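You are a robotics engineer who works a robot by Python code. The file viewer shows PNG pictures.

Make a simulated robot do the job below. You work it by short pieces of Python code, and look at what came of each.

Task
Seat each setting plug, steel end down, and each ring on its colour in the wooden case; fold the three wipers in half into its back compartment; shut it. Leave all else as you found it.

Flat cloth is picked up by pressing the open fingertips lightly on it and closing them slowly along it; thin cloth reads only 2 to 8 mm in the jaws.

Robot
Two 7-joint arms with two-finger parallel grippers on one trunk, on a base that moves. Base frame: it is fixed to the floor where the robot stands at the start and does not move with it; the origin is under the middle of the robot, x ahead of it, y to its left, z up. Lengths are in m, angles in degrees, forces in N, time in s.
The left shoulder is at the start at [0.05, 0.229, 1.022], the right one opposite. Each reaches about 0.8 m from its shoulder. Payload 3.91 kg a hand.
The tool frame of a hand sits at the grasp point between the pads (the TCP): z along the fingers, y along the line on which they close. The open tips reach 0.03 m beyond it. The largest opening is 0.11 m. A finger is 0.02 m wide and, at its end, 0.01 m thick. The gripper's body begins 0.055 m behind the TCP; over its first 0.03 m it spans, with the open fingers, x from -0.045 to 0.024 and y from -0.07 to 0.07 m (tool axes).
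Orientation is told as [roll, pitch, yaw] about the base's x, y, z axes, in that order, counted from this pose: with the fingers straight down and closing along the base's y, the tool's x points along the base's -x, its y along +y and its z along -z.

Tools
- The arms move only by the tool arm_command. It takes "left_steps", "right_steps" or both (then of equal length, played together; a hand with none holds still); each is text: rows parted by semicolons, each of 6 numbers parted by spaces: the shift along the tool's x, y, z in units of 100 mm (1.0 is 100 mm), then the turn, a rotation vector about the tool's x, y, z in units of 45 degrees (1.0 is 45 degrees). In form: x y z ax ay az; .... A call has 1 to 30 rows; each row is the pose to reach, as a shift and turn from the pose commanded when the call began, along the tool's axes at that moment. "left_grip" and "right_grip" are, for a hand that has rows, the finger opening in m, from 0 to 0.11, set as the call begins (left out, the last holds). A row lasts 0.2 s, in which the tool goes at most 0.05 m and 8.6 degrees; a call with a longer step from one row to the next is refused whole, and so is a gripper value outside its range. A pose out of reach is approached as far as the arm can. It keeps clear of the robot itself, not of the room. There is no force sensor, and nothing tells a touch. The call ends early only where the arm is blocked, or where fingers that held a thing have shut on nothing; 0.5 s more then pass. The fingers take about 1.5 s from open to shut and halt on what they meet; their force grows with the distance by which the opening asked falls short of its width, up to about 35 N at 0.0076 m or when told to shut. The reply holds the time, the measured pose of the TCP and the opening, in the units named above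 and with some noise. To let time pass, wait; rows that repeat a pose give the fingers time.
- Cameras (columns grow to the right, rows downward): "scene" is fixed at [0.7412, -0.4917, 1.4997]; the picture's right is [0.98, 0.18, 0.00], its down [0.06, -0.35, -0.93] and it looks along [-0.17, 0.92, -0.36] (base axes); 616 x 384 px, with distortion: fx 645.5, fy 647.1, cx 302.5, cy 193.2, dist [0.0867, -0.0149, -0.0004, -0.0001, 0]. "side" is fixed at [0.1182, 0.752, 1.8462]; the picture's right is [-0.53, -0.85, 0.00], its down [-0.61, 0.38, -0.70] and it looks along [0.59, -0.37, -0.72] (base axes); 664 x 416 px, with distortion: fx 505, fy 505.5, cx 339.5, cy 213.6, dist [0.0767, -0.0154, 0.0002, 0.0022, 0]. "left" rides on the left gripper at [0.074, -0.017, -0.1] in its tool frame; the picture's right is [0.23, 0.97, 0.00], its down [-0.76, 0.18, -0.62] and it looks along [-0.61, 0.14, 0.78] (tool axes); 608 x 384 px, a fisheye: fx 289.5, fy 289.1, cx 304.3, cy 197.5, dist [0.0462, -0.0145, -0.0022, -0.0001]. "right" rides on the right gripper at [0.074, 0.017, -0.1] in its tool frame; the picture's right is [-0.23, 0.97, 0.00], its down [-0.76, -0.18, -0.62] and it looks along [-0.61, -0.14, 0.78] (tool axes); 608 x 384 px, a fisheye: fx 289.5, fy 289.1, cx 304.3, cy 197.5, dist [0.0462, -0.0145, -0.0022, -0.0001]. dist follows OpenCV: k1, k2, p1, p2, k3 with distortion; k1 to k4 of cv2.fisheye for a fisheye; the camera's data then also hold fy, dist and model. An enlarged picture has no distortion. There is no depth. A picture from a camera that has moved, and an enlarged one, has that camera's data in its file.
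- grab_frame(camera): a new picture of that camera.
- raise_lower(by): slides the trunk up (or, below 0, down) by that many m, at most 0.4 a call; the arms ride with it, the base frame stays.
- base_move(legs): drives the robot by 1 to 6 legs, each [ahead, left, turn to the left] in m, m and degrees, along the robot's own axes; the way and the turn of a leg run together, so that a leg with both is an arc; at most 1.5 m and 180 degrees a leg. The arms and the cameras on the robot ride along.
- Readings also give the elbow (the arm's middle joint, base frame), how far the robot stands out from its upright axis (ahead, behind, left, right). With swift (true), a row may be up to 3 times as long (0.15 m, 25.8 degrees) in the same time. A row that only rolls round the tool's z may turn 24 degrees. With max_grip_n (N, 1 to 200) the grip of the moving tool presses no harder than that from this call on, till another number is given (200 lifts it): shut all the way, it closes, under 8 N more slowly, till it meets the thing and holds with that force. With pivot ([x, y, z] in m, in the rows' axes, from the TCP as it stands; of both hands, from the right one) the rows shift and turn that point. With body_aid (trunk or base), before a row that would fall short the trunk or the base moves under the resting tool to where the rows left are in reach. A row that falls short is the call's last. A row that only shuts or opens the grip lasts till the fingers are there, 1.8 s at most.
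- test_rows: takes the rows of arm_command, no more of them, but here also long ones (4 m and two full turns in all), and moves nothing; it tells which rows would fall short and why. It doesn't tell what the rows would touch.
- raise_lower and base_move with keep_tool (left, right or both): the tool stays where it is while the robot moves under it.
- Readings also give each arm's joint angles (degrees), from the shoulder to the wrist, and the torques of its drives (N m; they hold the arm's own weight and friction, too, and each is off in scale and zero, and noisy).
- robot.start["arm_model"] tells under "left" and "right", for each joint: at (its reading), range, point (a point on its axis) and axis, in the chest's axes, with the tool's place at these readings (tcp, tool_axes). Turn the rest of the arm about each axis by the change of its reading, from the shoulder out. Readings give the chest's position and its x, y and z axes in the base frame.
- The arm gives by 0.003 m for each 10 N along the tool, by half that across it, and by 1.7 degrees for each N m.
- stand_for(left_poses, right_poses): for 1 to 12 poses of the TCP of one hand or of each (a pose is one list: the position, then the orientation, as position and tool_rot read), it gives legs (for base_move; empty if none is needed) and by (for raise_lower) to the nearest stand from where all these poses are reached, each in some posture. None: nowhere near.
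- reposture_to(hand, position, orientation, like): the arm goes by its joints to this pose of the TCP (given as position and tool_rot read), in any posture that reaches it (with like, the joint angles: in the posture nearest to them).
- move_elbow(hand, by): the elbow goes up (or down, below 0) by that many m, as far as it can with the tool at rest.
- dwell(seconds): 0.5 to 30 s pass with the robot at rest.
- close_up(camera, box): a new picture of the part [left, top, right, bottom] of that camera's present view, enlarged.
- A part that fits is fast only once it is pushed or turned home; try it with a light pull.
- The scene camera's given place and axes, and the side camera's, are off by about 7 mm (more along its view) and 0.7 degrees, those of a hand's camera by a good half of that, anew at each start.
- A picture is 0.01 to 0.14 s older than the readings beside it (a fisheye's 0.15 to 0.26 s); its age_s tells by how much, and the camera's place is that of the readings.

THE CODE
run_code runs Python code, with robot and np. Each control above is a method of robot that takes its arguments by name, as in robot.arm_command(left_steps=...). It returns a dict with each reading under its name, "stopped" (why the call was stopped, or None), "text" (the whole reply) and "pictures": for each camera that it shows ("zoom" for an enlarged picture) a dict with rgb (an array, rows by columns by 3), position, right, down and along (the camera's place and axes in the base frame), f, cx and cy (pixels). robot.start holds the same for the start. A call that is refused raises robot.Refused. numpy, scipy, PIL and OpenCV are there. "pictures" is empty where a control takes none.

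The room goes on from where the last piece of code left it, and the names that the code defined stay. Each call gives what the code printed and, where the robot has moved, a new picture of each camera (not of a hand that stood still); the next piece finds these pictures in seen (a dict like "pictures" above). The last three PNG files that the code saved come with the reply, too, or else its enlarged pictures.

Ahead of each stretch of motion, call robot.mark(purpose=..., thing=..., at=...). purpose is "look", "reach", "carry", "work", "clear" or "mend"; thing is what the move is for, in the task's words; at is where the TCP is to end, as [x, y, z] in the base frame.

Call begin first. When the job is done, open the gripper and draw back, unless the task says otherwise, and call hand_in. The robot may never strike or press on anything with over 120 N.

Request:
begin()

```text
The code runs in /workdir/runs/start0.
time: 0.0
left_position: [0.2879, 0.3896, 1.1622]
left_tool_rot: [0.0, 0.1, 0.2]
left_finger_gap: 0.1102
left_joint angles: [15.1, 137.7, 9.7, 96.2, 141.5, -106.7, 12.0]
left_joint torques: [3.1, 6.9, 3.63, -3.7, 0.04, -0.02, -0.04]
left_elbow: [0.0089, 0.4349, 1.251]
right_position: [0.4178, -0.0, 1.187]
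right_tool_rot: [-0.2, 0.1, -0.3]
right_finger_gap: 0.1102
right_joint angles: [152.3, -4.0, -129.5, 54.7, -19.3, 103.5, -136.4]
right_joint torques: [9.99, 3.79, 2.06, -4.87, 0.09, 0.0, 0.02]
right_elbow: [0.205, -0.192, 1.2891]
trunk travel left (down, up): [-0.242, 0.261]
robot x, y, heading: [0.0004, -0.001, -0.4]
stands out: [0.46, 0.3, 0.5, 0.3]
chest position: [-0.0, 0.0, 1.0226]
chest axes: [[1.0, 0.0, 0.0], [0.0, 1.0, 0.0], [0.0, 0.0, 1.0]]
at 0 s; pictures: scene, right, left, side
```

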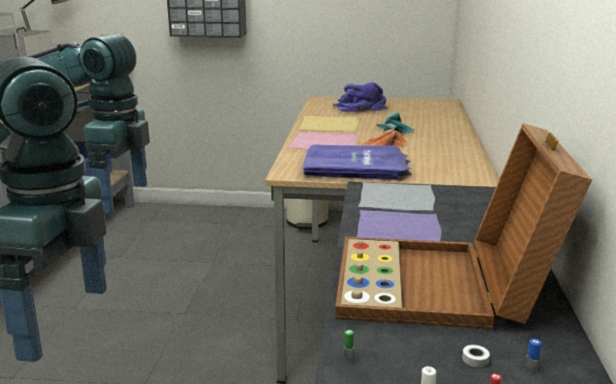

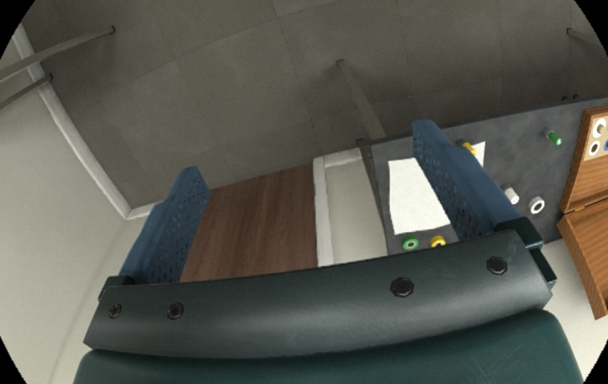

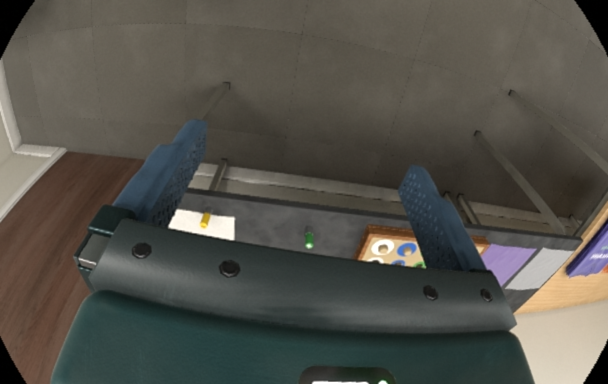

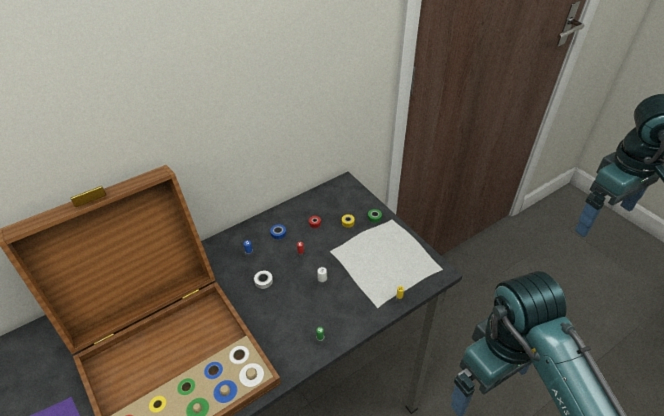

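```python
import json
print({k:(v if k not in('pictures',) else None) for k,v in robot.start.items() if k not in ('text',)})
for c,p in robot.start['pictures'].items():
    print(c,{k:v for k,v in p.items() if k!='rgb'})
r=robot.close_up(camera='scene',box=[320,170,616,384])
print({k:v for k,v in r['pictures']['zoom'].items() if k!='rgb'}, r['pictures']['zoom']['rgb'].shape)
r2=robot.close_up(camera='side',box=[220,180,460,360])
r3=robot.close_up(camera='side',box=[0,260,290,416])
```

```text
{'stopped': None, 'time': 0.0, 'left_position': [0.2879, 0.3896, 1.1622], 'left_tool_rot': [0.0, 0.1, 0.2], 'left_finger_gap': 0.1102, 'left_joint angles': [15.1, 137.7, 9.7, 96.2, 141.5, -106.7, 12.0], 'left_joint torques': [3.1, 6.9, 3.63, -3.7, 0.04, -0.02, -0.04], 'left_elbow': [0.0089, 0.4349, 1.251], 'right_position': [0.4178, -0.0, 1.187], 'right_tool_rot': [-0.2, 0.1, -0.3], 'right_finger_gap': 0.1102, 'right_joint angles': [152.3, -4.0, -129.5, 54.7, -19.3, 103.5, -136.4], 'right_joint torques': [9.99, 3.79, 2.06, -4.87, 0.09, 0.0, 0.02], 'right_elbow': [0.205, -0.192, 1.2891], 'trunk travel left (down, up)': [-0.242, 0.261], 'robot x, y, heading': [0.0004, -0.001, -0.4], 'stands out': [0.46, 0.3, 0.5, 0.3], 'chest position': [-0.0, 0.0, 1.0226], 'chest axes': [[1.0, 0.0, 0.0], [0.0, 1.0, 0.0], [0.0, 0.0, 1.0]], 'pictures': None, 'arm_model': {'left': {'at': [15.12, 137.68, 9.65, 96.2, 141.49, -106.72, 11.99], 'range': [[-66.0, 170.0], [-23.0, 147.0], [-147.0, 147.0], [2.0, 144.0], [-164.0, 164.0], [-115.0, 115.0], [-172.0, 172.0]], 'point': [[0.05, 0.1646, 0.0], [0.05, 0.229, 0.0], [0.0321, 0.2916, 0.0664], [0.0087, 0.4352, 0.2286], [0.0969, 0.4295, 0.2711], [0.2881, 0.3895, 0.3296], [0.2881, 0.3895, 0.2746]], 'axis': [[0.0, -1.0, 0.0], [0.9654, 0.0, 0.2608], [0.1928, -0.6733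, -0.7138], [0.335, 0.7289, -0.597], [-0.9377, 0.196, -0.2868], [-0.2048, -0.9788, 0.0007], [0.001, 0.0005, 1.0]], 'slides': [False, False, False, False, False, False, False], 'tcp': [0.288, 0.3894, 0.1396], 'tool_axes': [[-1.0, -0.003, 0.001], [-0.003, 1.0, -0.0005], [-0.001, -0.0005, -1.0]]}, 'right': {'at': [152.29, -3.96, -129.46, 54.7, -19.31, 103.54, -136.36], 'range': [[-66.0, 170.0], [-23.0, 147.0], [-147.0, 147.0], [2.0, 144.0], [-164.0, 164.0], [-115.0, 115.0], [-172.0, 172.0]], 'point': [[0.05, -0.1646, 0.0], [0.05, -0.229, 0.0], [0.0931, -0.2226, 0.0821], [0.2046, -0.1922, 0.2669], [0.2738, -0.1358, 0.3075], [0.418, 0.0006, 0.3545], [0.418, 0.0004, 0.2995]], 'axis': [[0.0, -1.0, 0.0], [0.8853, 0.0, -0.465], [0.4639, 0.069, 0.8832], [-0.7039, 0.634, 0.3202], [0.707, 0.6685, 0.2306], [-0.6867, 0.7269, -0.0017], [-0.0015, -0.0038, -1.0]], 'slides': [False, False, False, False, False, False, False], 'tcp': [0.4177, -0.0001, 0.1645], 'tool_axes': [[-1.0, 0.0048, 0.0015], [0.0047, 1.0, -0.0038], [-0.0015, -0.0038, -1.0]]}}}
scene {'position': array([ 0.7412, -0.4917,  1.4997]), 'right': array([0.9837, 0.1799, 0.    ]), 'down': array([ 0.0641, -0.3503, -0.9345]), 'along': array([-0.1681,  0.9192, -0.3561]), 'f': 645.5, 'cx': 302.5, 'cy': 193.2, 'fy': 647.1, 'dist': array([ 0.0867, -0.0149, -0.0004, -0.0001,  0.    ]), 'model': 'radial', 'age_s': 0.066}
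right {'position': array([0.3447, 0.0183, 1.2876]), 'right': array([ 0.2324,  0.9726, -0.0038]), 'down': array([ 0.7618, -0.1796,  0.6223]), 'along': array([ 0.6046, -0.1475, -0.7827]), 'f': 289.5, 'cx': 304.3, 'cy': 197.5, 'fy': 289.1, 'dist': array([ 0.0462, -0.0145, -0.0022, -0.0001]), 'model': 'fisheye', 'age_s': 0.228}
left {'position': array([0.2135, 0.3727, 1.2621]), 'right': array([-2.294e-01,  9.733e-01,  2.000e-04]), 'down': array([0.7623, 0.1795, 0.6218]), 'along': array([ 0.6053,  0.1427, -0.7831]), 'f': 289.5, 'cx': 304.3, 'cy': 197.5, 'fy': 289.1, 'dist': array([ 0.0462, -0.0145, -0.0022, -0.0001]), 'model': 'fisheye', 'age_s': 0.247}
side {'position': array([0.1182, 0.752 , 1.8462]), 'right': array([-0.5256, -0.8507,  0.    ]), 'down': array([-0.6105,  0.3772, -0.6964]), 'along': array([ 0.5925, -0.3661, -0.7176]), 'f': 505.0, 'cx': 339.5, 'cy': 213.6, 'fy': 505.5, 'dist': array([ 0.0767, -0.0154,  0.0002,  0.0022,  0.    ]), 'model': 'radial', 'age_s': 0.07}
{'position': array([ 0.7412, -0.4917,  1.4997]), 'right': array([0.9837, 0.1799, 0.    ]), 'down': array([ 0.0641, -0.3503, -0.9345]), 'along': array([-0.1681,  0.9192, -0.3561]), 'f': 1171.5, 'cx': 56.1, 'cy': 41.9, 'age_s': 0.066} (385, 616, 3)
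at 0 s; pictures: 002_zoom.png, 003_zoom.png, 004_zoom.png
```

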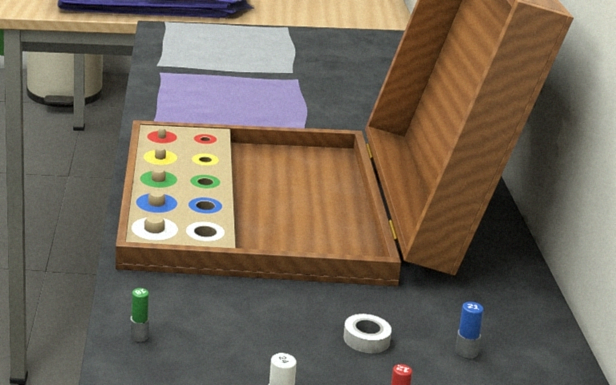

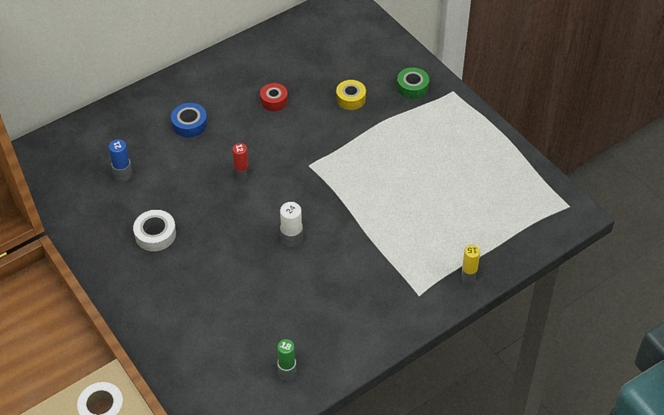

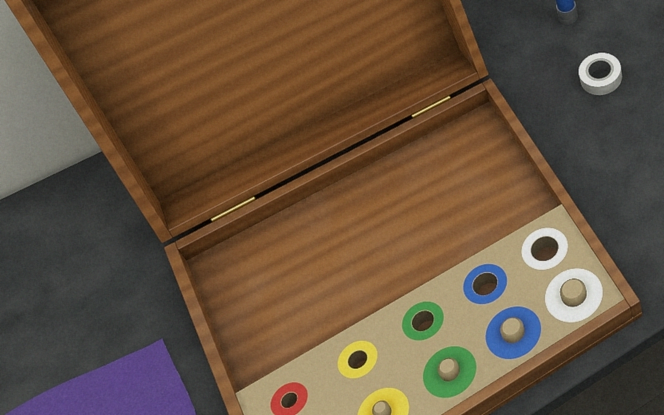

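```python
import cv2
from PIL import Image, ImageDraw
from scipy.spatial.transform import Rotation as Rot
np.set_printoptions(precision=4,suppress=True,linewidth=160)
def camR(p): return np.array([p['right'],p['down'],p['along']])
def ray(p,u,v):
    f=p['f'];fy=p.get('fy',f)
    K=np.array([[f,0,p['cx']],[0,fy,p['cy']],[0,0,1.]])
    pt=np.array([[[u,v]]],float)
    m=p.get('model')
    if m=='fisheye':
        xd=(u-p['cx'])/f; yd=(v-p['cy'])/fy; td=np.hypot(xd,yd); k=p['dist']; t=td
        for _ in range(20): t=td/(1+k[0]*t**2+k[1]*t**4+k[2]*t**6+k[3]*t**8)
        d=np.array([np.sin(t)*xd/max(td,1e-9),np.sin(t)*yd/max(td,1e-9),np.cos(t)])
    elif m=='radial':
        x,y=cv2.undistortPoints(pt,K,np.array(p['dist']))[0,0]; d=np.array([x,y,1])
    else:
        d=np.array([(u-p['cx'])/f,(v-p['cy'])/fy,1])
    d=camR(p).T@d
    return np.array(p['position']),d/np.linalg.norm(d)
def proj(p,X):
    X=np.atleast_2d(np.array(X,float)); c=(X-p['position'])@camR(p).T
    f=p['f'];fy=p.get('fy',f);m=p.get('model')
    if m=='fisheye':
        r=np.hypot(c[:,0],c[:,1]); t=np.arctan2(r,c[:,2]);k=p['dist']
        td=t*(1+k[0]*t**2+k[1]*t**4+k[2]*t**6+k[3]*t**8)
        x=c[:,0]/np.maximum(r,1e-12)*td;y=c[:,1]/np.maximum(r,1e-12)*td
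    else:
        x=c[:,0]/c[:,2];y=c[:,1]/c[:,2]
        if m=='radial':
            k1,k2,p1,p2,k3=p['dist'];r2=x*x+y*y;s=1+k1*r2+k2*r2**2+k3*r2**3
            x,y=x*s+2*p1*x*y+p2*(r2+2*x*x),y*s+p1*(r2+2*y*y)+2*p2*x*y
    return np.stack([f*x+p['cx'],fy*y+p['cy']],1)
def onz(p,u,v,z):
    o,d=ray(p,u,v); return o+d*(z-o[2])/d[2]
def tri(*obs):
    A=np.zeros((3,3));b=np.zeros(3);rs=[]
    for p,u,v in obs:
        o,d=ray(p,u,v);M=np.eye(3)-np.outer(d,d);A+=M;b+=M@o;rs.append((o,M))
    X=np.linalg.solve(A,b)
    return X,[round(float(np.linalg.norm(M@(X-o)))*1000,1) for o,M in rs]
def zoom(cam,box):
    return robot.close_up(camera=cam,box=list(box))['pictures']['zoom']
Z={}
Z['sc0']=r['pictures']['zoom'];Z['sd0']=r2['pictures']['zoom'];Z['sd1']=r3['pictures']['zoom']
Z['sc_case']=zoom('scene',[325,228,445,328])
Z['sd_case']=zoom('side',[140,325,290,416])
Z['sc_cl']=zoom('scene',[330,170,470,255])
```

```text
at 0 s; pictures: 005_zoom.png, 006_zoom.png, 007_zoom.png
```

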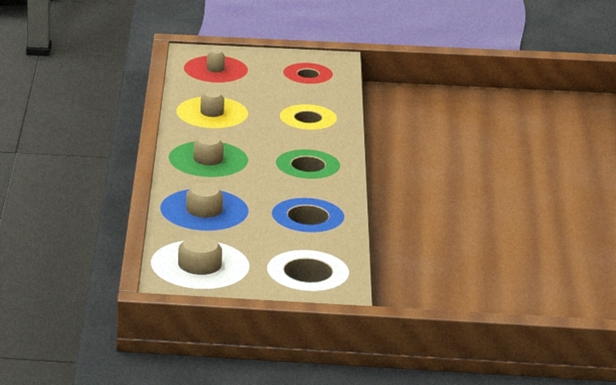

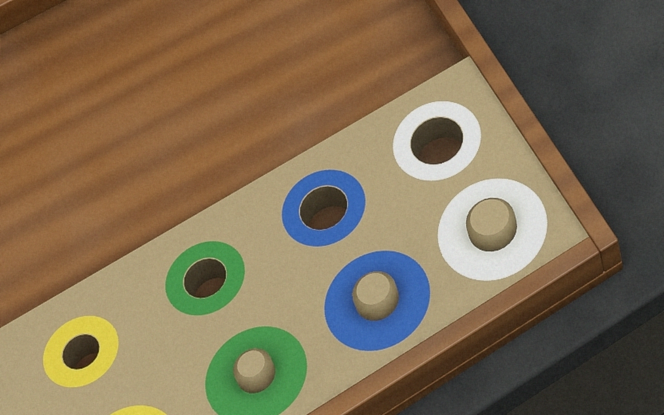

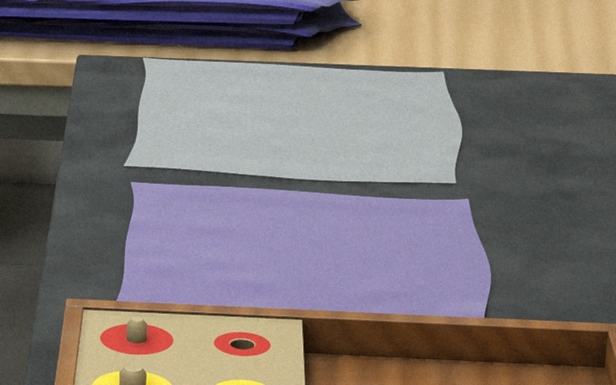

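```python
a,b=Z['sc_case'],Z['sd_case']
for n,p,q in [('hW',(308,270),(437,140)),('hB',(308,214.5),(323.5,207.5)),('hG',(308,164),(205,278)),('hY',(308,117),(80.5,351.5)),
  ('dW',(200,265),(492.5,229.5)),('dB',(204.5,210),(377,300.5)),('dG',(208.5,159),(256,376))]:
    print(n,*tri((a,*p),(b,*q)))
print('hR',*tri((a,308,73.5),(Z['sd1'],289,400)))
a,b=Z['sc0'],Z['sd0']
for n,p,q in [('green top',(140,292),(286,346)),('blue top',(472,307),(117.5,146)),('white top',(283,359),(290.5,210)),('red top',(402,369),(239.5,148)),('white ring top',(367.5,327),(154,225.5)),('green bot',(140,337),(287.5,374)),('blue bot',(468,351),(122.5,174))]:
    print(n,*tri((a,*p),(b,*q)))
b=Z['sd1']
for n,p,q in [('case fr top',(117,247),(640,301)),('case br top',(400,259),(488,79)),('case bl top',(366,131),(164,245))]:
    print(n,*tri((a,*p),(b,*q)))
Z['sd_lid']=zoom('side',[0,150,240,300])
Z['sc_lid']=zoom('scene',[440,110,616,330])
Z['sd_r']=zoom('side',[300,195,460,320])
```

```text
hW [0.6985 0.6491 0.8459] [0.8, 0.8]
hB [0.6947 0.7093 0.8453] [0.9, 0.9]
hG [0.691  0.7694 0.8444] [0.9, 0.9]
hY [0.6874 0.8297 0.8438] [0.8, 0.8]
dW [0.6428 0.6458 0.8448] [1.1, 1.1]
dB [0.6392 0.7058 0.8444] [1.1, 1.1]
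dG [0.6352 0.7661 0.8438] [1.2, 1.2]
hR [0.6836 0.8899 0.8431] [0.8, 0.8]
green top [0.6453 0.4776 0.8709] [1.0, 1.0]
blue top [0.9578 0.509  0.8713] [0.0, 0.0]
white top [0.7816 0.3925 0.8725] [0.6, 0.6]
red top [0.8837 0.397  0.8727] [0.0, 0.0]
white ring top [0.8655 0.5135 0.8346] [0.1, 0.1]
green bot [0.646  0.4777 0.8192] [1.7, 1.7]
blue bot [0.9598 0.5093 0.8216] [0.4, 0.4]
case fr top [0.6068 0.598  0.8457] [1.6, 1.6]
case br top [0.9034 0.6208 0.8502] [0.5, 0.5]
case bl top [0.8886 0.9479 0.8445] [1.5, 1.5]
at 0 s; pictures: 008_zoom.png, 009_zoom.png, 010_zoom.png
```

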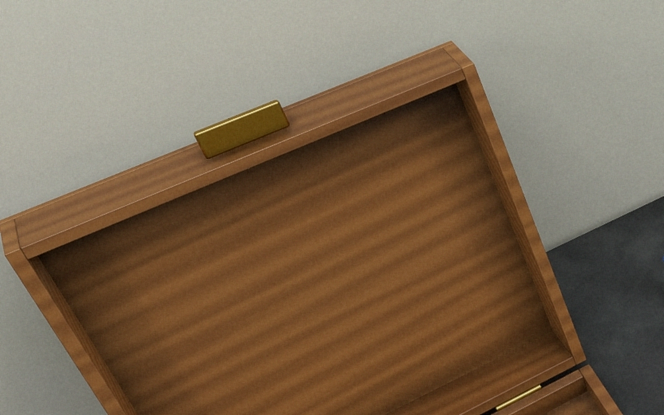

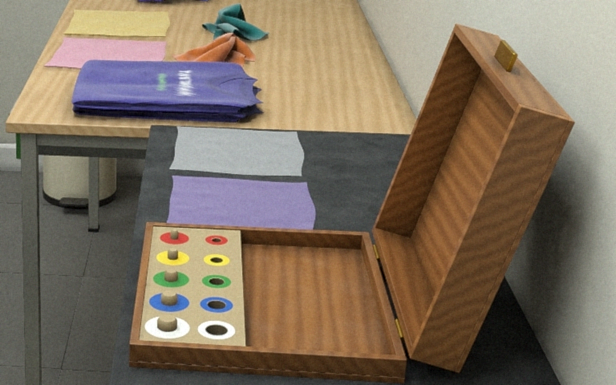

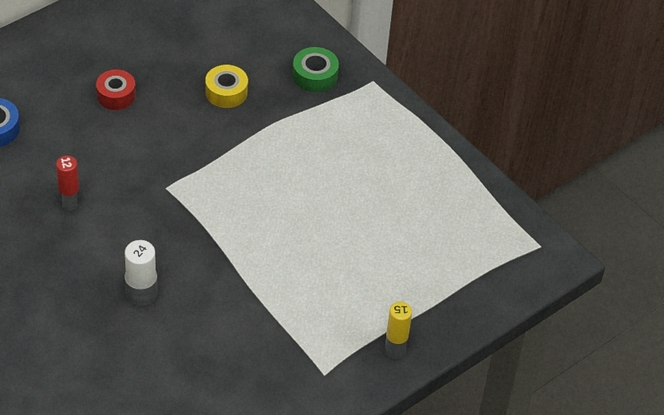

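```python
zt=0.817
b=Z['sd0']
for n,q,z in [('yellow plug top',(472,250),0.872),('blue ring',(188.5,115.5),0.835),('red ring',(273.5,92.5),0.835),('yellow ring',(351,90.5),0.835),('green ring',(413,78),0.835),
   ('w1',(309,166),zt),('w2',(453,92),zt),('w3',(569,207),zt),('w4',(419,295),zt),('table fr',(612,224),zt),('table front',(320,414),zt),('table right',(345,0),zt),('table back',(12,138),zt),('table back',(308,0),zt)]:
    print(n,onz(b,*q,z))
a=Z['sc_cl']
for n,q in [('g bl near',(124,166)),('g far l',(144,58)),('g far r',(444,72)),('g near r',(456,183)),('p far l',(132,182)),('p far r',(469,199)),('table corner',(77,56)),('table l',(0,330)),('table far',(616,75)),('p l',(118,300)),('p r',(486,316))]:
    print(n,onz(a,*q,zt))
b=Z['sd1']
print('purple corner',onz(b,163,340,zt),onz(b,12,414,zt),onz(b,194,414,zt))
a,b=Z['sc_lid'],Z['sd_lid']
for n,p,q in [('lid right front rim',(520,107),(474,64)),('lid right top',(573,122),(452,42)),('lid left rim',(457,25),(5,255)),('lid hinge right',(409,358),(585,361)),('latch',(517,54),(279,101)),('latch2',(503,40),(194,134))]:
    print(n,*tri((a,*p),(b,*q)))
for k in ['left','right']:
    m=robot.start['arm_model'][k]; print(k,m)
```

```text
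yellow plug top [0.6405 0.2614 0.872 ]
blue ring [0.9885 0.4099 0.835 ]
red ring [0.9684 0.3072 0.835 ]
yellow ring [0.9228 0.2271 0.835 ]
green ring [0.9011 0.1526 0.835 ]
w1 [0.862  0.3222 0.817 ]
w2 [0.8702 0.1141 0.817 ]
w3 [0.6604 0.1079 0.817 ]
w4 [0.653  0.3145 0.817 ]
table fr [0.6176 0.083  0.817 ]
table front [0.592  0.4719 0.817 ]
table right [1.0792 0.137  0.817 ]
table back [1.0804 0.595  0.817 ]
table back [1.1046 0.1782 0.817 ]
g bl near [0.5916 1.1952 0.817 ]
g far l [0.5851 1.3993 0.817 ]
g far r [0.7922 1.4082 0.817 ]
g near r [0.7992 1.2043 0.817 ]
p far l [0.5993 1.1694 0.817 ]
p far r [0.8069 1.1793 0.817 ]
table corner [0.5383 1.395  0.817 ]
table l [0.5483 0.94   0.817 ]
table far [0.909  1.4235 0.817 ]
p l [0.6088 0.9916 0.817 ]
p r [0.8146 1.0074 0.817 ]
purple corner [0.8108 0.9742 0.817 ] [0.8104 1.0989 0.817 ] [0.7283 0.9659 0.817 ]
lid right front rim [0.9834 0.6238 1.1393] [1.0, 1.0]
lid right top [1.035  0.6274 1.1256] [0.8, 0.8]
lid left rim [0.9664 0.9541 1.135 ] [1.1, 1.1]
lid hinge right [0.907  0.6197 0.8502] [0.1, 0.1]
latch [1.0014 0.7602 1.1542] [0.2, 0.2]
latch2 [0.9971 0.8198 1.1539] [1.0, 1.0]
left {'at': [15.12, 137.68, 9.65, 96.2, 141.49, -106.72, 11.99], 'range': [[-66.0, 170.0], [-23.0, 147.0], [-147.0, 147.0], [2.0, 144.0], [-164.0, 164.0], [-115.0, 115.0], [-172.0, 172.0]], 'point': [[0.05, 0.1646, 0.0], [0.05, 0.229, 0.0], [0.0321, 0.2916, 0.0664], [0.0087, 0.4352, 0.2286], [0.0969, 0.4295, 0.2711], [0.2881, 0.3895, 0.3296], [0.2881, 0.3895, 0.2746]], 'axis': [[0.0, -1.0, 0.0], [0.9654, 0.0, 0.2608], [0.1928, -0.6733, -0.7138], [0.335, 0.7289, -0.597], [-0.9377, 0.196, -0.2868], [-0.2048, -0.9788, 0.0007], [0.001, 0.0005, 1.0]], 'slides': [False, False, False, False, False, False, False], 'tcp': [0.288, 0.3894, 0.1396], 'tool_axes':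 [[-1.0, -0.003, 0.001], [-0.003, 1.0, -0.0005], [-0.001, -0.0005, -1.0]]}
right {'at': [152.29, -3.96, -129.46, 54.7, -19.31, 103.54, -136.36], 'range': [[-66.0, 170.0], [-23.0, 147.0], [-147.0, 147.0], [2.0, 144.0], [-164.0, 164.0], [-115.0, 115.0], [-172.0, 172.0]], 'point': [[0.05, -0.1646, 0.0], [0.05, -0.229, 0.0], [0.0931, -0.2226, 0.0821], [0.2046, -0.1922, 0.2669], [0.2738, -0.1358, 0.3075], [0.418, 0.0006, 0.3545], [0.418, 0.0004, 0.2995]], 'axis': [[0.0, -1.0, 0.0], [0.8853, 0.0, -0.465], [0.4639, 0.069, 0.8832], [-0.7039, 0.634, 0.3202], [0.707, 0.6685, 0.2306], [-0.6867, 0.7269, -0.0017], [-0.0015, -0.0038, -1.0]], 'slides': [False, False, False, False, False, False, False], 'tcp': [0.4177, -0.0001, 0.1645], 'tool_axes': [[-1.0, 0.0048, 0.0015], [0.0047, 1.0, -0.0038], [-0.0015, -0.0038, -1.0]]}
at 0 s; pictures: none, as the robot has not moved
```

```python
for i in range(4):
    g=robot.grab_frame(camera='right'); p=g['pictures']['right']
    print(g['time'] if 'time' in g else None,g.get('right_position'),g.get('right_tool_rot'),g.get('robot x, y, heading'),p['position'],p['right'],p['along'])
print(g['text']); print(g.keys())
L=robot.start['pictures']['left']
for q in [(228,85),(478,132),(512,93),(222,160),(445,195)]: print(onz(L,*q,0))
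Z['l0']=zoom('left',[150,60,608,330])
Z['r0']=zoom('right',[350,80,608,280])
```

```text
None None None None [0.3447 0.0183 1.2876] [ 0.2324  0.9726 -0.0038] [ 0.6046 -0.1475 -0.7827]
None None None None [0.3447 0.0183 1.2876] [ 0.2324  0.9726 -0.0038] [ 0.6046 -0.1475 -0.7827]
None None None None [0.3447 0.0183 1.2876] [ 0.2324  0.9726 -0.0038] [ 0.6046 -0.1475 -0.7827]
None None None None [0.3447 0.0183 1.2876] [ 0.2324  0.9726 -0.0038] [ 0.6046 -0.1475 -0.7827]
taken
dict_keys(['stopped', 'text', 'taken', 'pictures'])
[0.6408 0.1228 0.    ]
[0.55  1.392 0.   ]
[0.2813 1.479  0.    ]
[1.045  0.1308 0.    ]
[0.979  1.4116 0.    ]
at 0 s; pictures: 015_zoom.png, 016_zoom.png
```

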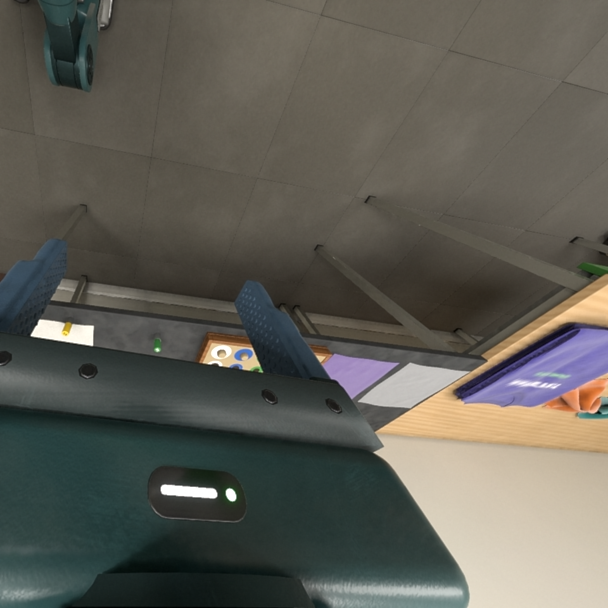

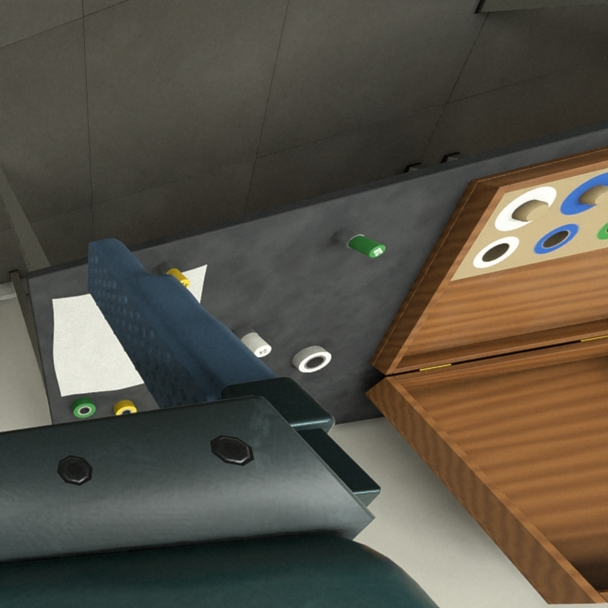

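```python
print(onz(Z['l0'],70,88,0.1),onz(Z['l0'],70,88,0.3),{k:v for k,v in Z['l0'].items() if k!='rgb'})
AM=robot.start['arm_model']
def Rax(a,deg): 
    a=np.array(a,float);return Rot.from_rotvec(a/np.linalg.norm(a)*np.radians(deg)).as_matrix()
def Rz(d): return Rax([0,0,1],d)
R0=np.diag([-1.,1,-1])
def RPY(r,p,y): return Rot.from_euler('xyz',[r,p,y],degrees=True).as_matrix()@R0
def toRPY(R): return Rot.from_matrix(R@R0.T).as_euler('xyz',degrees=True)
def orth(M):
    u,s,vt=np.linalg.svd(M);return u@vt
def fk(h,q,full=False):
    m=AM[h];R=np.eye(3);t=np.zeros(3);pts=[];axs=[]
    for i in range(7):
        p=np.array(m['point'][i]);a=np.array(m['axis'][i])
        pts.append(R@p+t);axs.append(R@a)
        Ri=Rax(a,q[i]-m['at'][i]); t=R@(p-Ri@p)+t; R=R@Ri
    P=R@np.array(m['tcp'])+t; RT=R@orth(np.array(m['tool_axes']).T)
    return (P,RT,np.array(pts),np.array(axs)) if full else (P,RT)
MOUNT={}
for h in ['left','right']:
    P,RT=fk(h,AM[h]['at']);P=P+np.array(robot.start['chest position']);p=robot.start['pictures'][h]
    MOUNT[h]=(RT.T@(p['position']-P),RT.T@orth(camR(p).T))
    print(h,toRPY(RT),MOUNT[h][0],'\n',MOUNT[h][1].T)
    print(fk(h,[0]*7,True))
Z['l1']=zoom('left',[130,0,330,110])
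```

```text
[0.2067 0.0688 0.1   ] [0.2079 0.1211 0.3   ] {'position': array([0.2135, 0.3727, 1.2621]), 'right': array([-0.2294,  0.9733,  0.0002]), 'down': array([0.7623, 0.1795, 0.6218]), 'along': array([ 0.6053,  0.1427, -0.7831]), 'f': 243.2, 'cx': 153.0, 'cy': 308.6, 'age_s': 0.247}
left [-0.0286  0.0573  0.1719] [ 0.0746 -0.0165 -0.0998] 
 [[ 0.2264  0.974  -0.0004]
 [-0.7622  0.1769 -0.6227]
 [-0.6065  0.1413  0.7825]]
(array([ 0.0502,  0.229 , -0.7999]), array([[-1.    , -0.0001,  0.0001],
       [-0.0001,  1.    , -0.    ],
       [-0.0001, -0.    , -1.    ]]), array([[ 0.05  ,  0.1646,  0.    ],
       [ 0.05  ,  0.229 ,  0.    ],
       [ 0.05  ,  0.229 , -0.093 ],
       [ 0.07  ,  0.229 , -0.31  ],
       [ 0.05  ,  0.229 , -0.406 ],
       [ 0.0501,  0.229 , -0.6099],
       [ 0.0501,  0.229 , -0.6649]]), array([[ 0.    , -1.    ,  0.    ],
       [ 1.    ,  0.    , -0.    ],
       [ 0.    ,  0.    ,  1.    ],
       [ 0.0001, -1.    , -0.    ],
       [-0.    ,  0.    ,  1.    ],
       [ 0.0001, -1.    ,  0.    ],
       [-0.0001,  0.    ,  1.    ]]))
right [-0.2179  0.0854 -0.2723] [ 0.0732  0.0177 -0.1005] 
 [[-0.2278  0.9737 -0.0003]
 [-0.7618 -0.1784 -0.6228]
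 [-0.6065 -0.1417  0.7824]]
(array([ 0.0499, -0.229 , -0.8   ]), array([[-1.    ,  0.    ,  0.0001],
       [ 0.    ,  1.    ,  0.    ],
       [-0.0001,  0.    , -1.    ]]), array([[ 0.05  , -0.1646,  0.    ],
       [ 0.05  , -0.229 ,  0.    ],
       [ 0.05  , -0.229 , -0.0929],
       [ 0.0701, -0.229 , -0.31  ],
       [ 0.05  , -0.229 , -0.406 ],
       [ 0.0501, -0.2291, -0.61  ],
       [ 0.05  , -0.229 , -0.665 ]]), array([[ 0.    , -1.    ,  0.    ],
       [-1.    ,  0.    ,  0.    ],
       [-0.    , -0.0001, -1.    ],
       [-0.    , -1.    ,  0.0001],
       [ 0.0001, -0.0001, -1.    ],
       [ 0.    , -1.    ,  0.    ],
       [ 0.0002,  0.    , -1.    ]]))
at 0 s; pictures: 017_zoom.png
```

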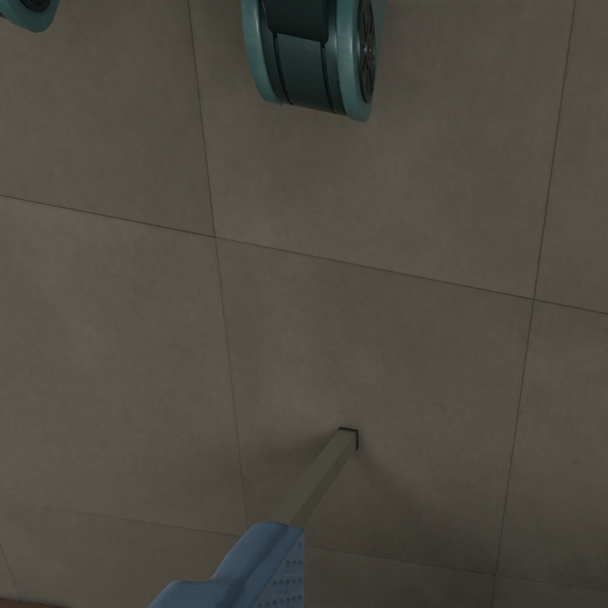

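```python
def jac(h,q):
    P,RT,pts,axs=fk(h,q,True)
    return P,RT,np.vstack([np.cross(axs,P-pts).T,axs.T]),pts
def ik(h,q,P,RT,it=60,pull=0.0):
    q=np.array(q,float);rg=np.array(AM[h]['range']);mid=rg.mean(1);hw=(rg[:,1]-rg[:,0])/2
    for i in range(it):
        p,r,J,_=jac(h,q)
        e=np.r_[P-p,Rot.from_matrix(RT@r.T).as_rotvec()]
        W=np.diag([1,1,1,.3,.3,.3]);Jw=W@J
        Ji=Jw.T@np.linalg.inv(Jw@Jw.T+1e-4*np.eye(6))
        dq=Ji@(W@e)
        if pull and i<it-8:
            u=(q-mid)/hw; dq+=(np.eye(7)-Ji@Jw)@(-pull*u**7)
        n=np.abs(dq).max(); dq*=min(1,0.2/max(n,1e-9))
        q=np.clip(q+np.degrees(dq),rg[:,0],rg[:,1])
        if not pull and np.linalg.norm(e)<1e-5:break
    p,r=fk(h,q)
    return q,np.linalg.norm(P-p),np.degrees(np.linalg.norm(Rot.from_matrix(RT@r.T).as_rotvec()))
def sim(h,q,stand,poses,pull=0.05,pr=True):
    x,y,hd,cz=stand;C=np.array([x,y,cz]);RC=Rz(hd);out=[]
    p0,r0=fk(h,q)
    for n,P,RT in poses:
        p1=RC.T@(np.array(P)-C);r1=RC.T@RT;rv=Rot.from_matrix(r1@r0.T).as_rotvec()
        N=max(2,int(np.linalg.norm(p1-p0)/0.06)+1,int(np.linalg.norm(rv)/0.2)+1)
        for s in np.linspace(0,1,N+1)[1:]:
            q,e,ea=ik(h,q,p0+(p1-p0)*s,Rot.from_rotvec(rv*s).as_matrix()@r0,it=14,pull=pull)
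        el=RC@fk(h,q,True)[2][3]+C
        if pr: print('%-8s'%n,np.round(q),'err %.3f %.1f'%(e,ea),'elbow',np.round(el,2))
        p0,r0=p1,r1
    return q
PLUG={'green':(0.6455,0.4776),'white':(0.7816,0.3925),'red':(0.8837,0.397),'blue':(0.958,0.509),'yellow':(0.6405,0.2614)}
RING={'white':(0.8655,0.5135),'blue':(0.9885,0.4099),'red':(0.9684,0.3072),'yellow':(0.9228,0.2271),'green':(0.9011,0.1526)}
HOLE={'white':(0.6985,0.6491),'blue':(0.6947,0.7093),'green':(0.691,0.7694),'yellow':(0.6874,0.8297),'red':(0.6836,0.8899)}
PEG={'white':(0.6428,0.6458),'blue':(0.6392,0.7058),'green':(0.6352,0.7661),'yellow':(0.6315,0.8263),'red':(0.6278,0.8865)}
qR=robot.start['right_joint angles'];qL=robot.start['left_joint angles']
def poses(yp,yh):
    o=[]
    for c in ['red','yellow','green','blue','white']:
        o+=[('P'+c,(*PLUG[c],0.88),RPY(0,0,yp)),('H'+c,(*HOLE[c],0.94),RPY(0,0,yh))]
    for c in ['red','blue','green']:
        o+=[('R'+c,(*RING[c],0.85),RPY(0,0,yp)),('G'+c,(*PEG[c],0.88),RPY(0,0,yh))]
    return o
for st,yp,yh in [((0.36,0.55,30,1.02),3.5,3.5),((0.36,0.55,30,1.02),3.5,48),((0.40,0.62,3.5,1.02),3.5,3.5)]:
    print(st,yp,yh); sim('right',qR,st,poses(yp,yh))
```

```text
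(0.36, 0.55, 30, 1.02) 3.5 3.5
Pred     [ 134.   80. -129.  113.  -82.   91. -123.] err 0.000 0.0 elbow [0.72 0.14 1.06]
Hred     [ 113.  -13. -102.   59.  -62.   88.  -85.] err 0.000 0.0 elbow [0.71 0.59 1.13]
Pyellow  [ 110.  144.  -80.  144.  -77.  114. -142.] err 0.040 10.3 elbow [0.42 0.09 0.94]
Hyellow  [106.   0. -89.  79. -75.  94. -74.] err 0.000 0.0 elbow [0.77 0.54 1.1 ]
Pgreen   [109.  68. -92. 144. -73.  90. -67.] err 0.060 11.4 elbow [0.77 0.2  1.06]
Hgreen   [111.  11. -93.  95. -70.  89. -71.] err 0.000 0.0 elbow [0.79 0.48 1.13]
Pblue    [ 106.   56. -103.   89.  -81.   90. -122.] err 0.000 0.0 elbow [0.8  0.25 1.07]
Hblue    [114.  22. -95. 108. -68.  87. -69.] err 0.000 0.0 elbow [0.8  0.43 1.14]
Pwhite   [ 114.   92. -102.  135.  -82.   99. -109.] err 0.000 0.0 elbow [0.68 0.11 1.02]
Hwhite   [116.  33. -96. 119. -67.  87. -69.] err 0.000 0.0 elbow [0.81 0.37 1.14]
Rred     [ 107.   83. -105.   91.  -88.   91. -146.] err 0.000 0.0 elbow [0.72 0.14 1.03]
Gred     [103. -14. -96.  70. -75.  86. -72.] err 0.000 0.0 elbow [0.72 0.6  1.09]
Rblue    [ 103.   68. -104.   86.  -85.   88. -136.] err 0.000 0.0 elbow [0.77 0.2  1.05]
Gblue    [107.  17. -96. 117. -76.  82. -56.] err 0.000 0.0 elbow [0.81 0.46 1.11]
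Rgreen   [ 102.  106.  -95.   94.  -93.   97. -166.] err 0.000 0.0 elbow [0.61 0.08 1.  ]
Ggreen   [102.   8. -92. 103. -79.  87. -58.] err 0.000 0.0 elbow [0.79 0.51 1.08]
(0.36, 0.55, 30, 1.02) 3.5 48
Pred     [ 134.   80. -129.  113.  -82.   91. -123.] err 0.000 0.0 elbow [0.72 0.14 1.06]
Hred     [ 112.  -13. -100.   59.  -65.   89. -128.] err 0.000 0.0 elbow [0.72 0.59 1.13]
Pyellow  [ 109.  144.  -79.  144.  -77.  113. -142.] err 0.041 10.3 elbow [0.42 0.09 0.94]
Hyellow  [ 105.    0.  -88.   79.  -76.   95. -119.] err 0.000 0.0 elbow [0.77 0.54 1.1 ]
Pgreen   [112.  68. -95. 144. -72.  89. -67.] err 0.061 11.4 elbow [0.77 0.2  1.07]
Hgreen   [ 109.   11.  -92.   95.  -71.   91. -115.] err 0.000 0.0 elbow [0.79 0.49 1.12]
Pblue    [ 107.   56. -104.   89.  -81.   90. -122.] err 0.000 0.0 elbow [0.8  0.25 1.07]
Hblue    [ 112.   22.  -94.  108.  -69.   88. -113.] err 0.000 0.0 elbow [0.8  0.43 1.13]
Pwhite   [ 116.   92. -103.  135.  -82.   99. -109.] err 0.000 0.0 elbow [0.68 0.11 1.02]
Hwhite   [ 115.   33.  -95.  119.  -67.   88. -113.] err 0.000 0.0 elbow [0.81 0.37 1.13]
Rred     [ 107.   83. -106.   91.  -88.   91. -146.] err 0.000 0.0 elbow [0.72 0.14 1.03]
Gred     [ 102.  -14.  -95.   70.  -76.   87. -116.] err 0.000 0.0 elbow [0.72 0.6  1.08]
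Rblue    [ 104.   68. -105.   86.  -85.   88. -136.] err 0.000 0.0 elbow [0.77 0.2  1.05]
Gblue    [ 106.   17.  -95.  117.  -76.   83. -100.] err 0.000 0.0 elbow [0.81 0.46 1.1 ]
Rgreen   [ 102.  106.  -95.   94.  -93.   97. -166.] err 0.000 0.0 elbow [0.61 0.08 1.  ]
Ggreen   [ 101.    8.  -92.  103.  -79.   87. -103.] err 0.000 0.0 elbow [0.79 0.51 1.08]
(0.4, 0.62, 3.5, 1.02) 3.5 3.5
Pred     [ 125.   45. -129.  100.  -68.   75. -137.] err 0.000 0.0 elbow [0.67 0.2  1.14]
Hred     [119. -23. -95.  60. -58.  86. -91.] err 0.071 8.0 elbow [0.7  0.55 1.15]
Pyellow  [ 120.  109. -101.  144.  -81.  108. -143.] err 0.000 0.0 elbow [0.41 0.09 0.97]
Hyellow  [117. -19. -93.  77. -63.  85. -85.] err 0.000 0.0 elbow [0.71 0.53 1.15]
Pgreen   [ 118.   50. -102.  144.  -73.   80.  -86.] err 0.025 4.2 elbow [0.67 0.18 1.11]
Hgreen   [117.  -8. -93.  92. -63.  83. -83.] err 0.000 0.0 elbow [0.73 0.47 1.16]
Pblue    [ 104.   26. -105.   75.  -75.   86. -134.] err 0.000 0.0 elbow [0.75 0.29 1.09]
Hblue    [117.   3. -93. 104. -64.  82. -81.] err 0.000 0.0 elbow [0.74 0.41 1.16]
Pwhite   [ 113.   63. -106.  124.  -79.   88. -121.] err 0.000 0.0 elbow [0.63 0.14 1.07]
Hwhite   [118.  15. -94. 115. -64.  82. -83.] err 0.000 0.0 elbow [0.74 0.35 1.16]
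Rred     [ 101.   49. -105.   74.  -81.   86. -156.] err 0.000 0.0 elbow [0.69 0.19 1.06]
Gred     [107. -23. -92.  73. -73.  84. -77.] err 0.076 8.8 elbow [0.72 0.55 1.1 ]
Rblue    [  99.   35. -102.   69.  -81.   86. -147.] err 0.000 0.0 elbow [0.74 0.25 1.06]
Gblue    [109.  -0. -93. 115. -74.  79. -67.] err 0.000 0.0 elbow [0.76 0.43 1.12]
Rgreen   [ 102.   70. -103.   78.  -86.   89. -172.] err 0.000 1.0 elbow [0.6  0.12 1.04]
Ggreen   [108. -11. -92. 103. -74.  81. -68.] err 0.000 0.0 elbow [0.75 0.49 1.11]
at 0 s; pictures: none, as the robot has not moved
```

```python
def arc_leg(cur,tgt):
    x,y,h=cur;X,Y,H=tgt;th=np.radians(H-h)
    d=Rz(h)[:2,:2].T@np.array([X-x,Y-y])
    if abs(th)>1e-6:
        V=np.array([[np.sin(th),-(1-np.cos(th))],[1-np.cos(th),np.sin(th)]])/th
        d=np.linalg.solve(V,d)
    return [float(d[0]),float(d[1]),float(H-h)]
LAST={}
def show(r,hands=('left','right')):
    LAST.update({k:v for k,v in r.items() if k not in('pictures','text')})
    print('t',r.get('time'),'stopped',r['stopped'],'base',r.get('robot x, y, heading'),'chest',r.get('chest position'))
    for h in hands:
        if h+'_position' in r: print(' ',h,r[h+'_position'],r[h+'_tool_rot'],'gap',r[h+'_finger_gap'],'q',r[h+'_joint angles'],'elb',r[h+'_elbow'],'tq',r[h+'_joint torques'])
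leg=arc_leg((0,0,0),(0.27,0.56,30));print(leg)
robot.mark(purpose='reach',thing='green setting plug',at=[0.6455,0.4776,0.877])
r=robot.base_move(legs=[leg]);show(r);print(r['text'])
```

```text
[0.41041078366487405, 0.4764613906220676, 30.0]
t 4.8 stopped None base [0.2721, 0.5606, 29.5] chest [0.2712, 0.5594, 1.0225]
  left [0.3312, 1.04, 1.1621] [0.0, 0.1, 29.5] gap 0.1102 q [15.1, 137.7, 9.7, 96.2, 141.5, -106.7, 12.0] elb [0.065, 0.9429, 1.2511] tq [3.21, 7.49, 3.7, -3.47, -0.01, 0.01, -0.04]
  right [0.6352, 0.7642, 1.1869] [-0.2, 0.1, 29.1] gap 0.1102 q [152.3, -4.0, -129.5, 54.7, -19.3, 103.6, -136.4] elb [0.5439, 0.492, 1.2889] tq [10.59, 4.39, 2.17, -4.66, 0.05, -0.04, 0.06]
time: 4.8
left_position: [0.3312, 1.04, 1.1621]
left_tool_rot: [0.0, 0.1, 29.5]
left_finger_gap: 0.1102
left_joint angles: [15.1, 137.7, 9.7, 96.2, 141.5, -106.7, 12.0]
left_joint torques: [3.21, 7.49, 3.7, -3.47, -0.01, 0.01, -0.04]
left_elbow: [0.065, 0.9429, 1.2511]
right_position: [0.6352, 0.7642, 1.1869]
right_tool_rot: [-0.2, 0.1, 29.1]
right_finger_gap: 0.1102
right_joint angles: [152.3, -4.0, -129.5, 54.7, -19.3, 103.6, -136.4]
right_joint torques: [10.59, 4.39, 2.17, -4.66, 0.05, -0.04, 0.06]
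right_elbow: [0.5439, 0.492, 1.2889]
trunk travel left (down, up): [-0.242, 0.261]
robot x, y, heading: [0.2721, 0.5606, 29.5]
stands out: [0.46, 0.3, 0.5, 0.3]
chest position: [0.2712, 0.5594, 1.0225]
chest axes: [[0.8714, 0.4905, -0.0001], [-0.4905, 0.8714, 0.0003], [0.0002, -0.0003, 1.0]]
at 5 s; pictures: scene, right, left, side
```

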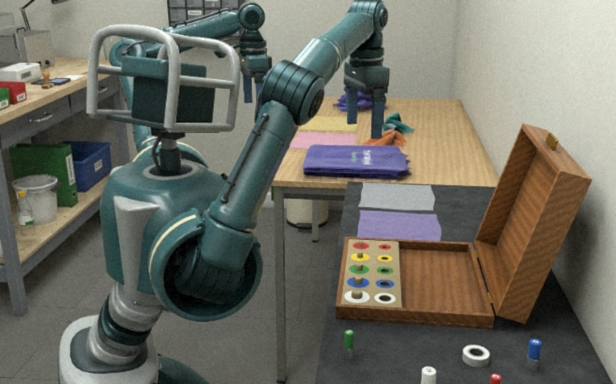

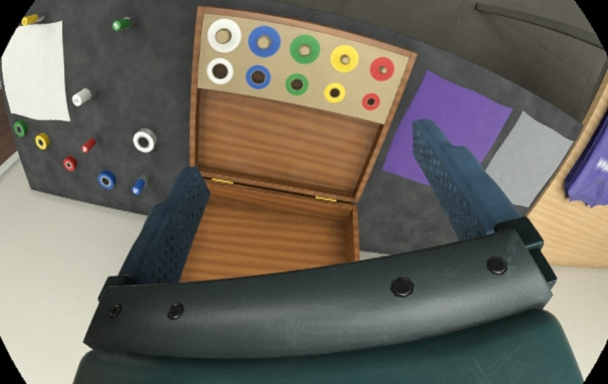

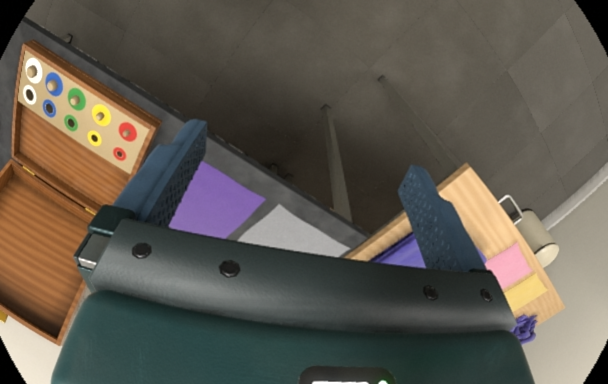

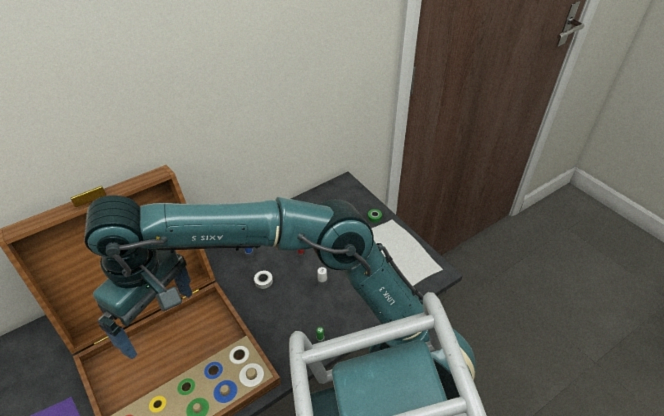

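```python
from scipy import ndimage as ndi
from scipy.optimize import least_squares
VIEWS={}
def zoom_at(cam,p,X,half):
    u,v=proj(p,X)[0];H,W=p['rgb'].shape[:2]
    l=int(round(np.clip(u-half,0,W-2*half)));t=int(round(np.clip(v-half,0,H-2*half)))
    return zoom(cam,[l,t,l+2*half,t+2*half])
def ortho(p,c,z,half,res=0.0002):
    hx,hy=(half,half) if np.isscalar(half) else half
    xs=np.arange(hx,-hx-1e-9,-res)+c[0];ys=np.arange(hy,-hy-1e-9,-res)+c[1]   # rows: x down (far on top), cols: y (left on the left)
    XX,YY=np.meshgrid(xs,ys,indexing='ij')
    uv=proj(p,np.stack([XX.ravel(),YY.ravel(),np.full(XX.size,z)],1)).astype(np.float32)
    return cv2.remap(p['rgb'],uv[:,0].reshape(XX.shape),uv[:,1].reshape(XX.shape),cv2.INTER_CUBIC)
def save(name,im): Image.fromarray(np.ascontiguousarray(im)).save(name+'.png')
pr=seen['right']
V=[zoom('right',[195,5,315,125]),zoom('right',[285,15,405,135]),zoom('right',[5,80,165,240]),zoom('right',[10,0,140,110])]
VIEWS['over']=V+[pr]
P,RT=fk('right',LAST['right_joint angles'])
print(pr['position'],RPY(*LAST['right_tool_rot']).T@(pr['position']-LAST['right_position']))
save('a',V[0]['rgb']);save('b',V[1]['rgb']);save('c',V[2]['rgb'])
for v in V: print(v['f'],v['cx'],v['cy'],v['rgb'].shape)
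```

```text
[0.563  0.7443 1.2877] [ 0.0729  0.0174 -0.1007]
1096.6 532.4 888.1 (608, 608, 3)
1149.4 110.5 859.9 (608, 608, 3)
500.9 867.9 417.8 (608, 608, 3)
337.9 724.5 724.5 (608, 608, 3)
at 5 s; pictures: a.png, b.png, c.png
```

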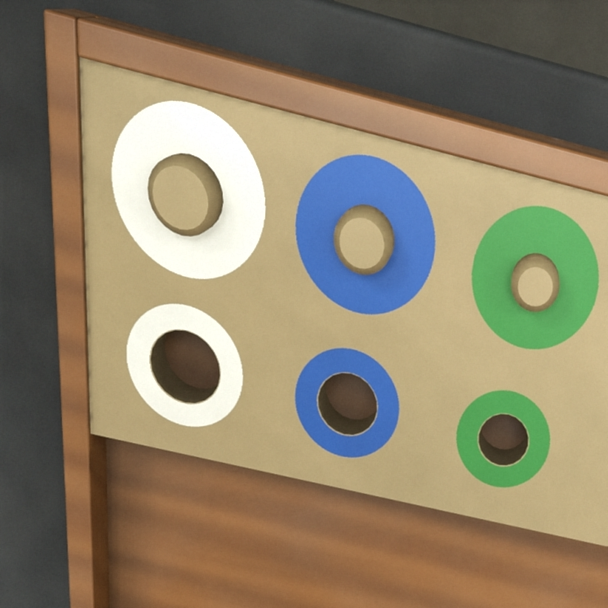

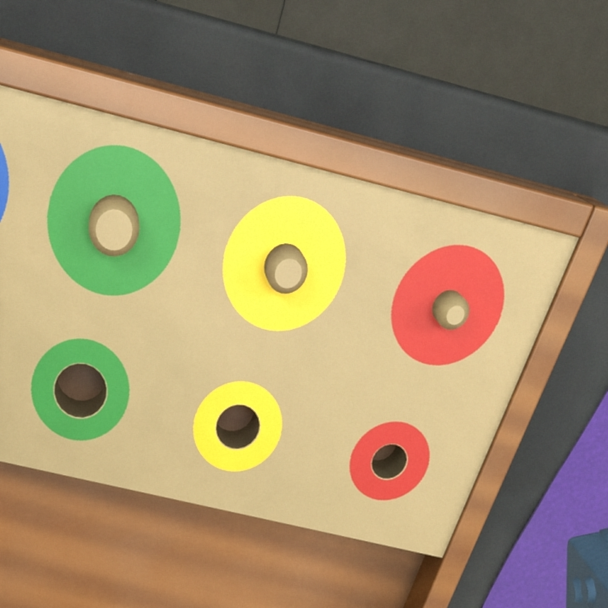

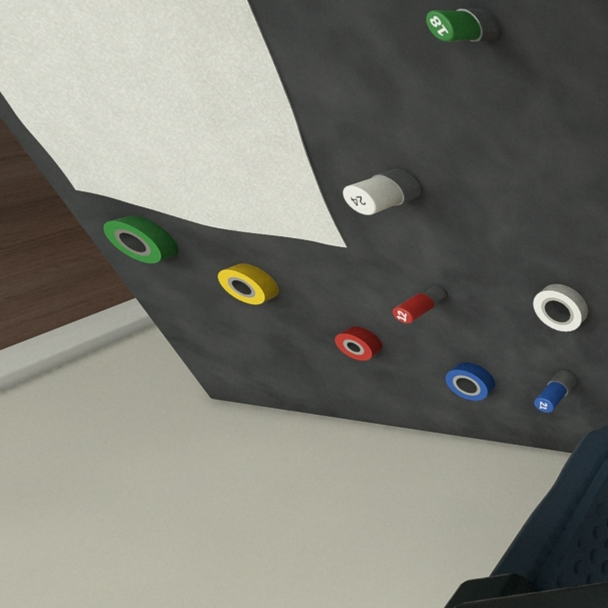

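```python
def samp(p,X):
    uv=proj(p,X.reshape(-1,3));H,W=p['rgb'].shape[:2]
    ok=(uv[:,0]>1)&(uv[:,0]<W-2)&(uv[:,1]>1)&(uv[:,1]<H-2)
    im=p['rgb'].astype(np.float32)
    c=np.stack([ndi.map_coordinates(im[...,k],[uv[:,1],uv[:,0]],order=1,mode='nearest') for k in range(3)],1)
    return c.reshape(X.shape),ok.reshape(X.shape[:-1])
def circ_ls(pts,c0,r0,fixr=False):
    f=(lambda v:np.linalg.norm(pts-v[:2],axis=1)-(r0 if fixr else v[2]))
    s=least_squares(f,[c0[0],c0[1],r0],loss='cauchy',f_scale=0.00012,x_scale=0.001)
    res=f(s.x);return s.x[:2],(r0 if fixr else s.x[2]),res
def fitc(p,c,z,r,search=0.006,fixr=False,arc=None,bands=(0.0012,0.0007)):
    c=np.array(c[:2],float);th=np.radians(np.arange(0,360,3.) if arc is None else np.arange(arc[0],arc[1],2.))
    U=np.stack([np.cos(th),np.sin(th)],1)
    if search:
        g=np.arange(-search,search+1e-9,0.0004);C=np.stack(np.meshgrid(g,g),-1).reshape(-1,2)+c
        Us=U[::3];sc=[]
        def ring(rr):
            X=C[:,None,:]+rr*Us[None];return samp(p,np.concatenate([X,np.full(X.shape[:2]+(1,),z)],-1))
        a,oa=ring(r-0.0008);b,ob=ring(r+0.0008)
        s=(np.sqrt(np.minimum(np.linalg.norm(a-b,axis=2),90))*(oa&ob)).mean(1);c=C[s.argmax()]
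    for bd in bands:
        rs=np.arange(r-bd-0.0003,r+bd+0.0003,0.00005)
        X=c+U[:,None,:]*rs[None,:,None];X=np.concatenate([X,np.full(X.shape[:2]+(1,),z)],-1)
        col,ok=samp(p,X);G=np.linalg.norm(ndi.gaussian_filter1d(col,3,axis=1,order=1,mode='nearest'),axis=2)
        G[:,:5]=0;G[:,-5:]=0;i=G.argmax(1);good=ok.all(1)&(G.max(1)>0.6)
        pts=c+U[good]*rs[i[good]][:,None]
        if len(pts)<12: return None
        c,r,res=circ_ls(pts,c,r,fixr)
    inl=np.abs(res)<0.0003
    return dict(c=c,r=r,z=z,rms=float(np.sqrt(np.mean(res[inl]**2))) if inl.any() else 9,frac=inl.sum()/len(th),pts=np.c_[pts[inl],np.full(inl.sum(),z)])
def pf(n,f):
    print('%-10s'%n,'none' if f is None else 'c %.4f %.4f d %.2f rms %.2f frac %.2f'%(*f['c'],f['r']*2000,f['rms']*1000,f['frac']))
COL=['red','yellow','green','blue','white'];DIA=dict(zip(COL,[.012,.015,.018,.021,.024]))
save('a',np.hstack([ortho(V[1],(0.665,0.84),0.845,(0.07,0.09),0.0003),ortho(V[0],(0.665,0.69),0.845,(0.07,0.09),0.0003)]))
for c in COL:
    v=V[0] if c in('white','blue') else V[1]
    pf('H'+c,fitc(v,HOLE[c],0.845,DIA[c]/2+0.008,search=0.012))
    pf('h'+c,fitc(v,HOLE[c],0.845,DIA[c]/2+0.001,search=0.012))
    pf('D'+c,fitc(v,PEG[c],0.845,DIA[c]/2+0.013,search=0.012))
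```

```text
Hred       c 0.6835 0.8888 d 30.35 rms 0.05 frac 1.00
hred       c 0.6835 0.8887 d 13.00 rms 0.04 frac 1.00
Dred       c 0.6271 0.8854 d 39.43 rms 0.05 frac 1.00
Hyellow    c 0.6874 0.8281 d 33.60 rms 0.05 frac 1.00
hyellow    c 0.6872 0.8281 d 16.24 rms 0.04 frac 1.00
Dyellow    c 0.6307 0.8248 d 42.67 rms 0.05 frac 1.00
Hgreen     c 0.6909 0.7674 d 36.42 rms 0.04 frac 1.00
hgreen     c 0.6908 0.7675 d 19.09 rms 0.04 frac 1.00
Dgreen     c 0.6343 0.7642 d 45.43 rms 0.04 frac 1.00
Hblue      c 0.6944 0.7065 d 39.43 rms 0.05 frac 1.00
hblue      c 0.6944 0.7067 d 22.09 rms 0.05 frac 1.00
Dblue      c 0.6379 0.7032 d 48.53 rms 0.05 frac 1.00
Hwhite     c 0.6981 0.6458 d 42.66 rms 0.05 frac 1.00
hwhite     c 0.6981 0.6459 d 25.52 rms 0.05 frac 1.00
Dwhite     c 0.6416 0.6425 d 51.79 rms 0.05 frac 1.00
at 5 s; pictures: a.png
```

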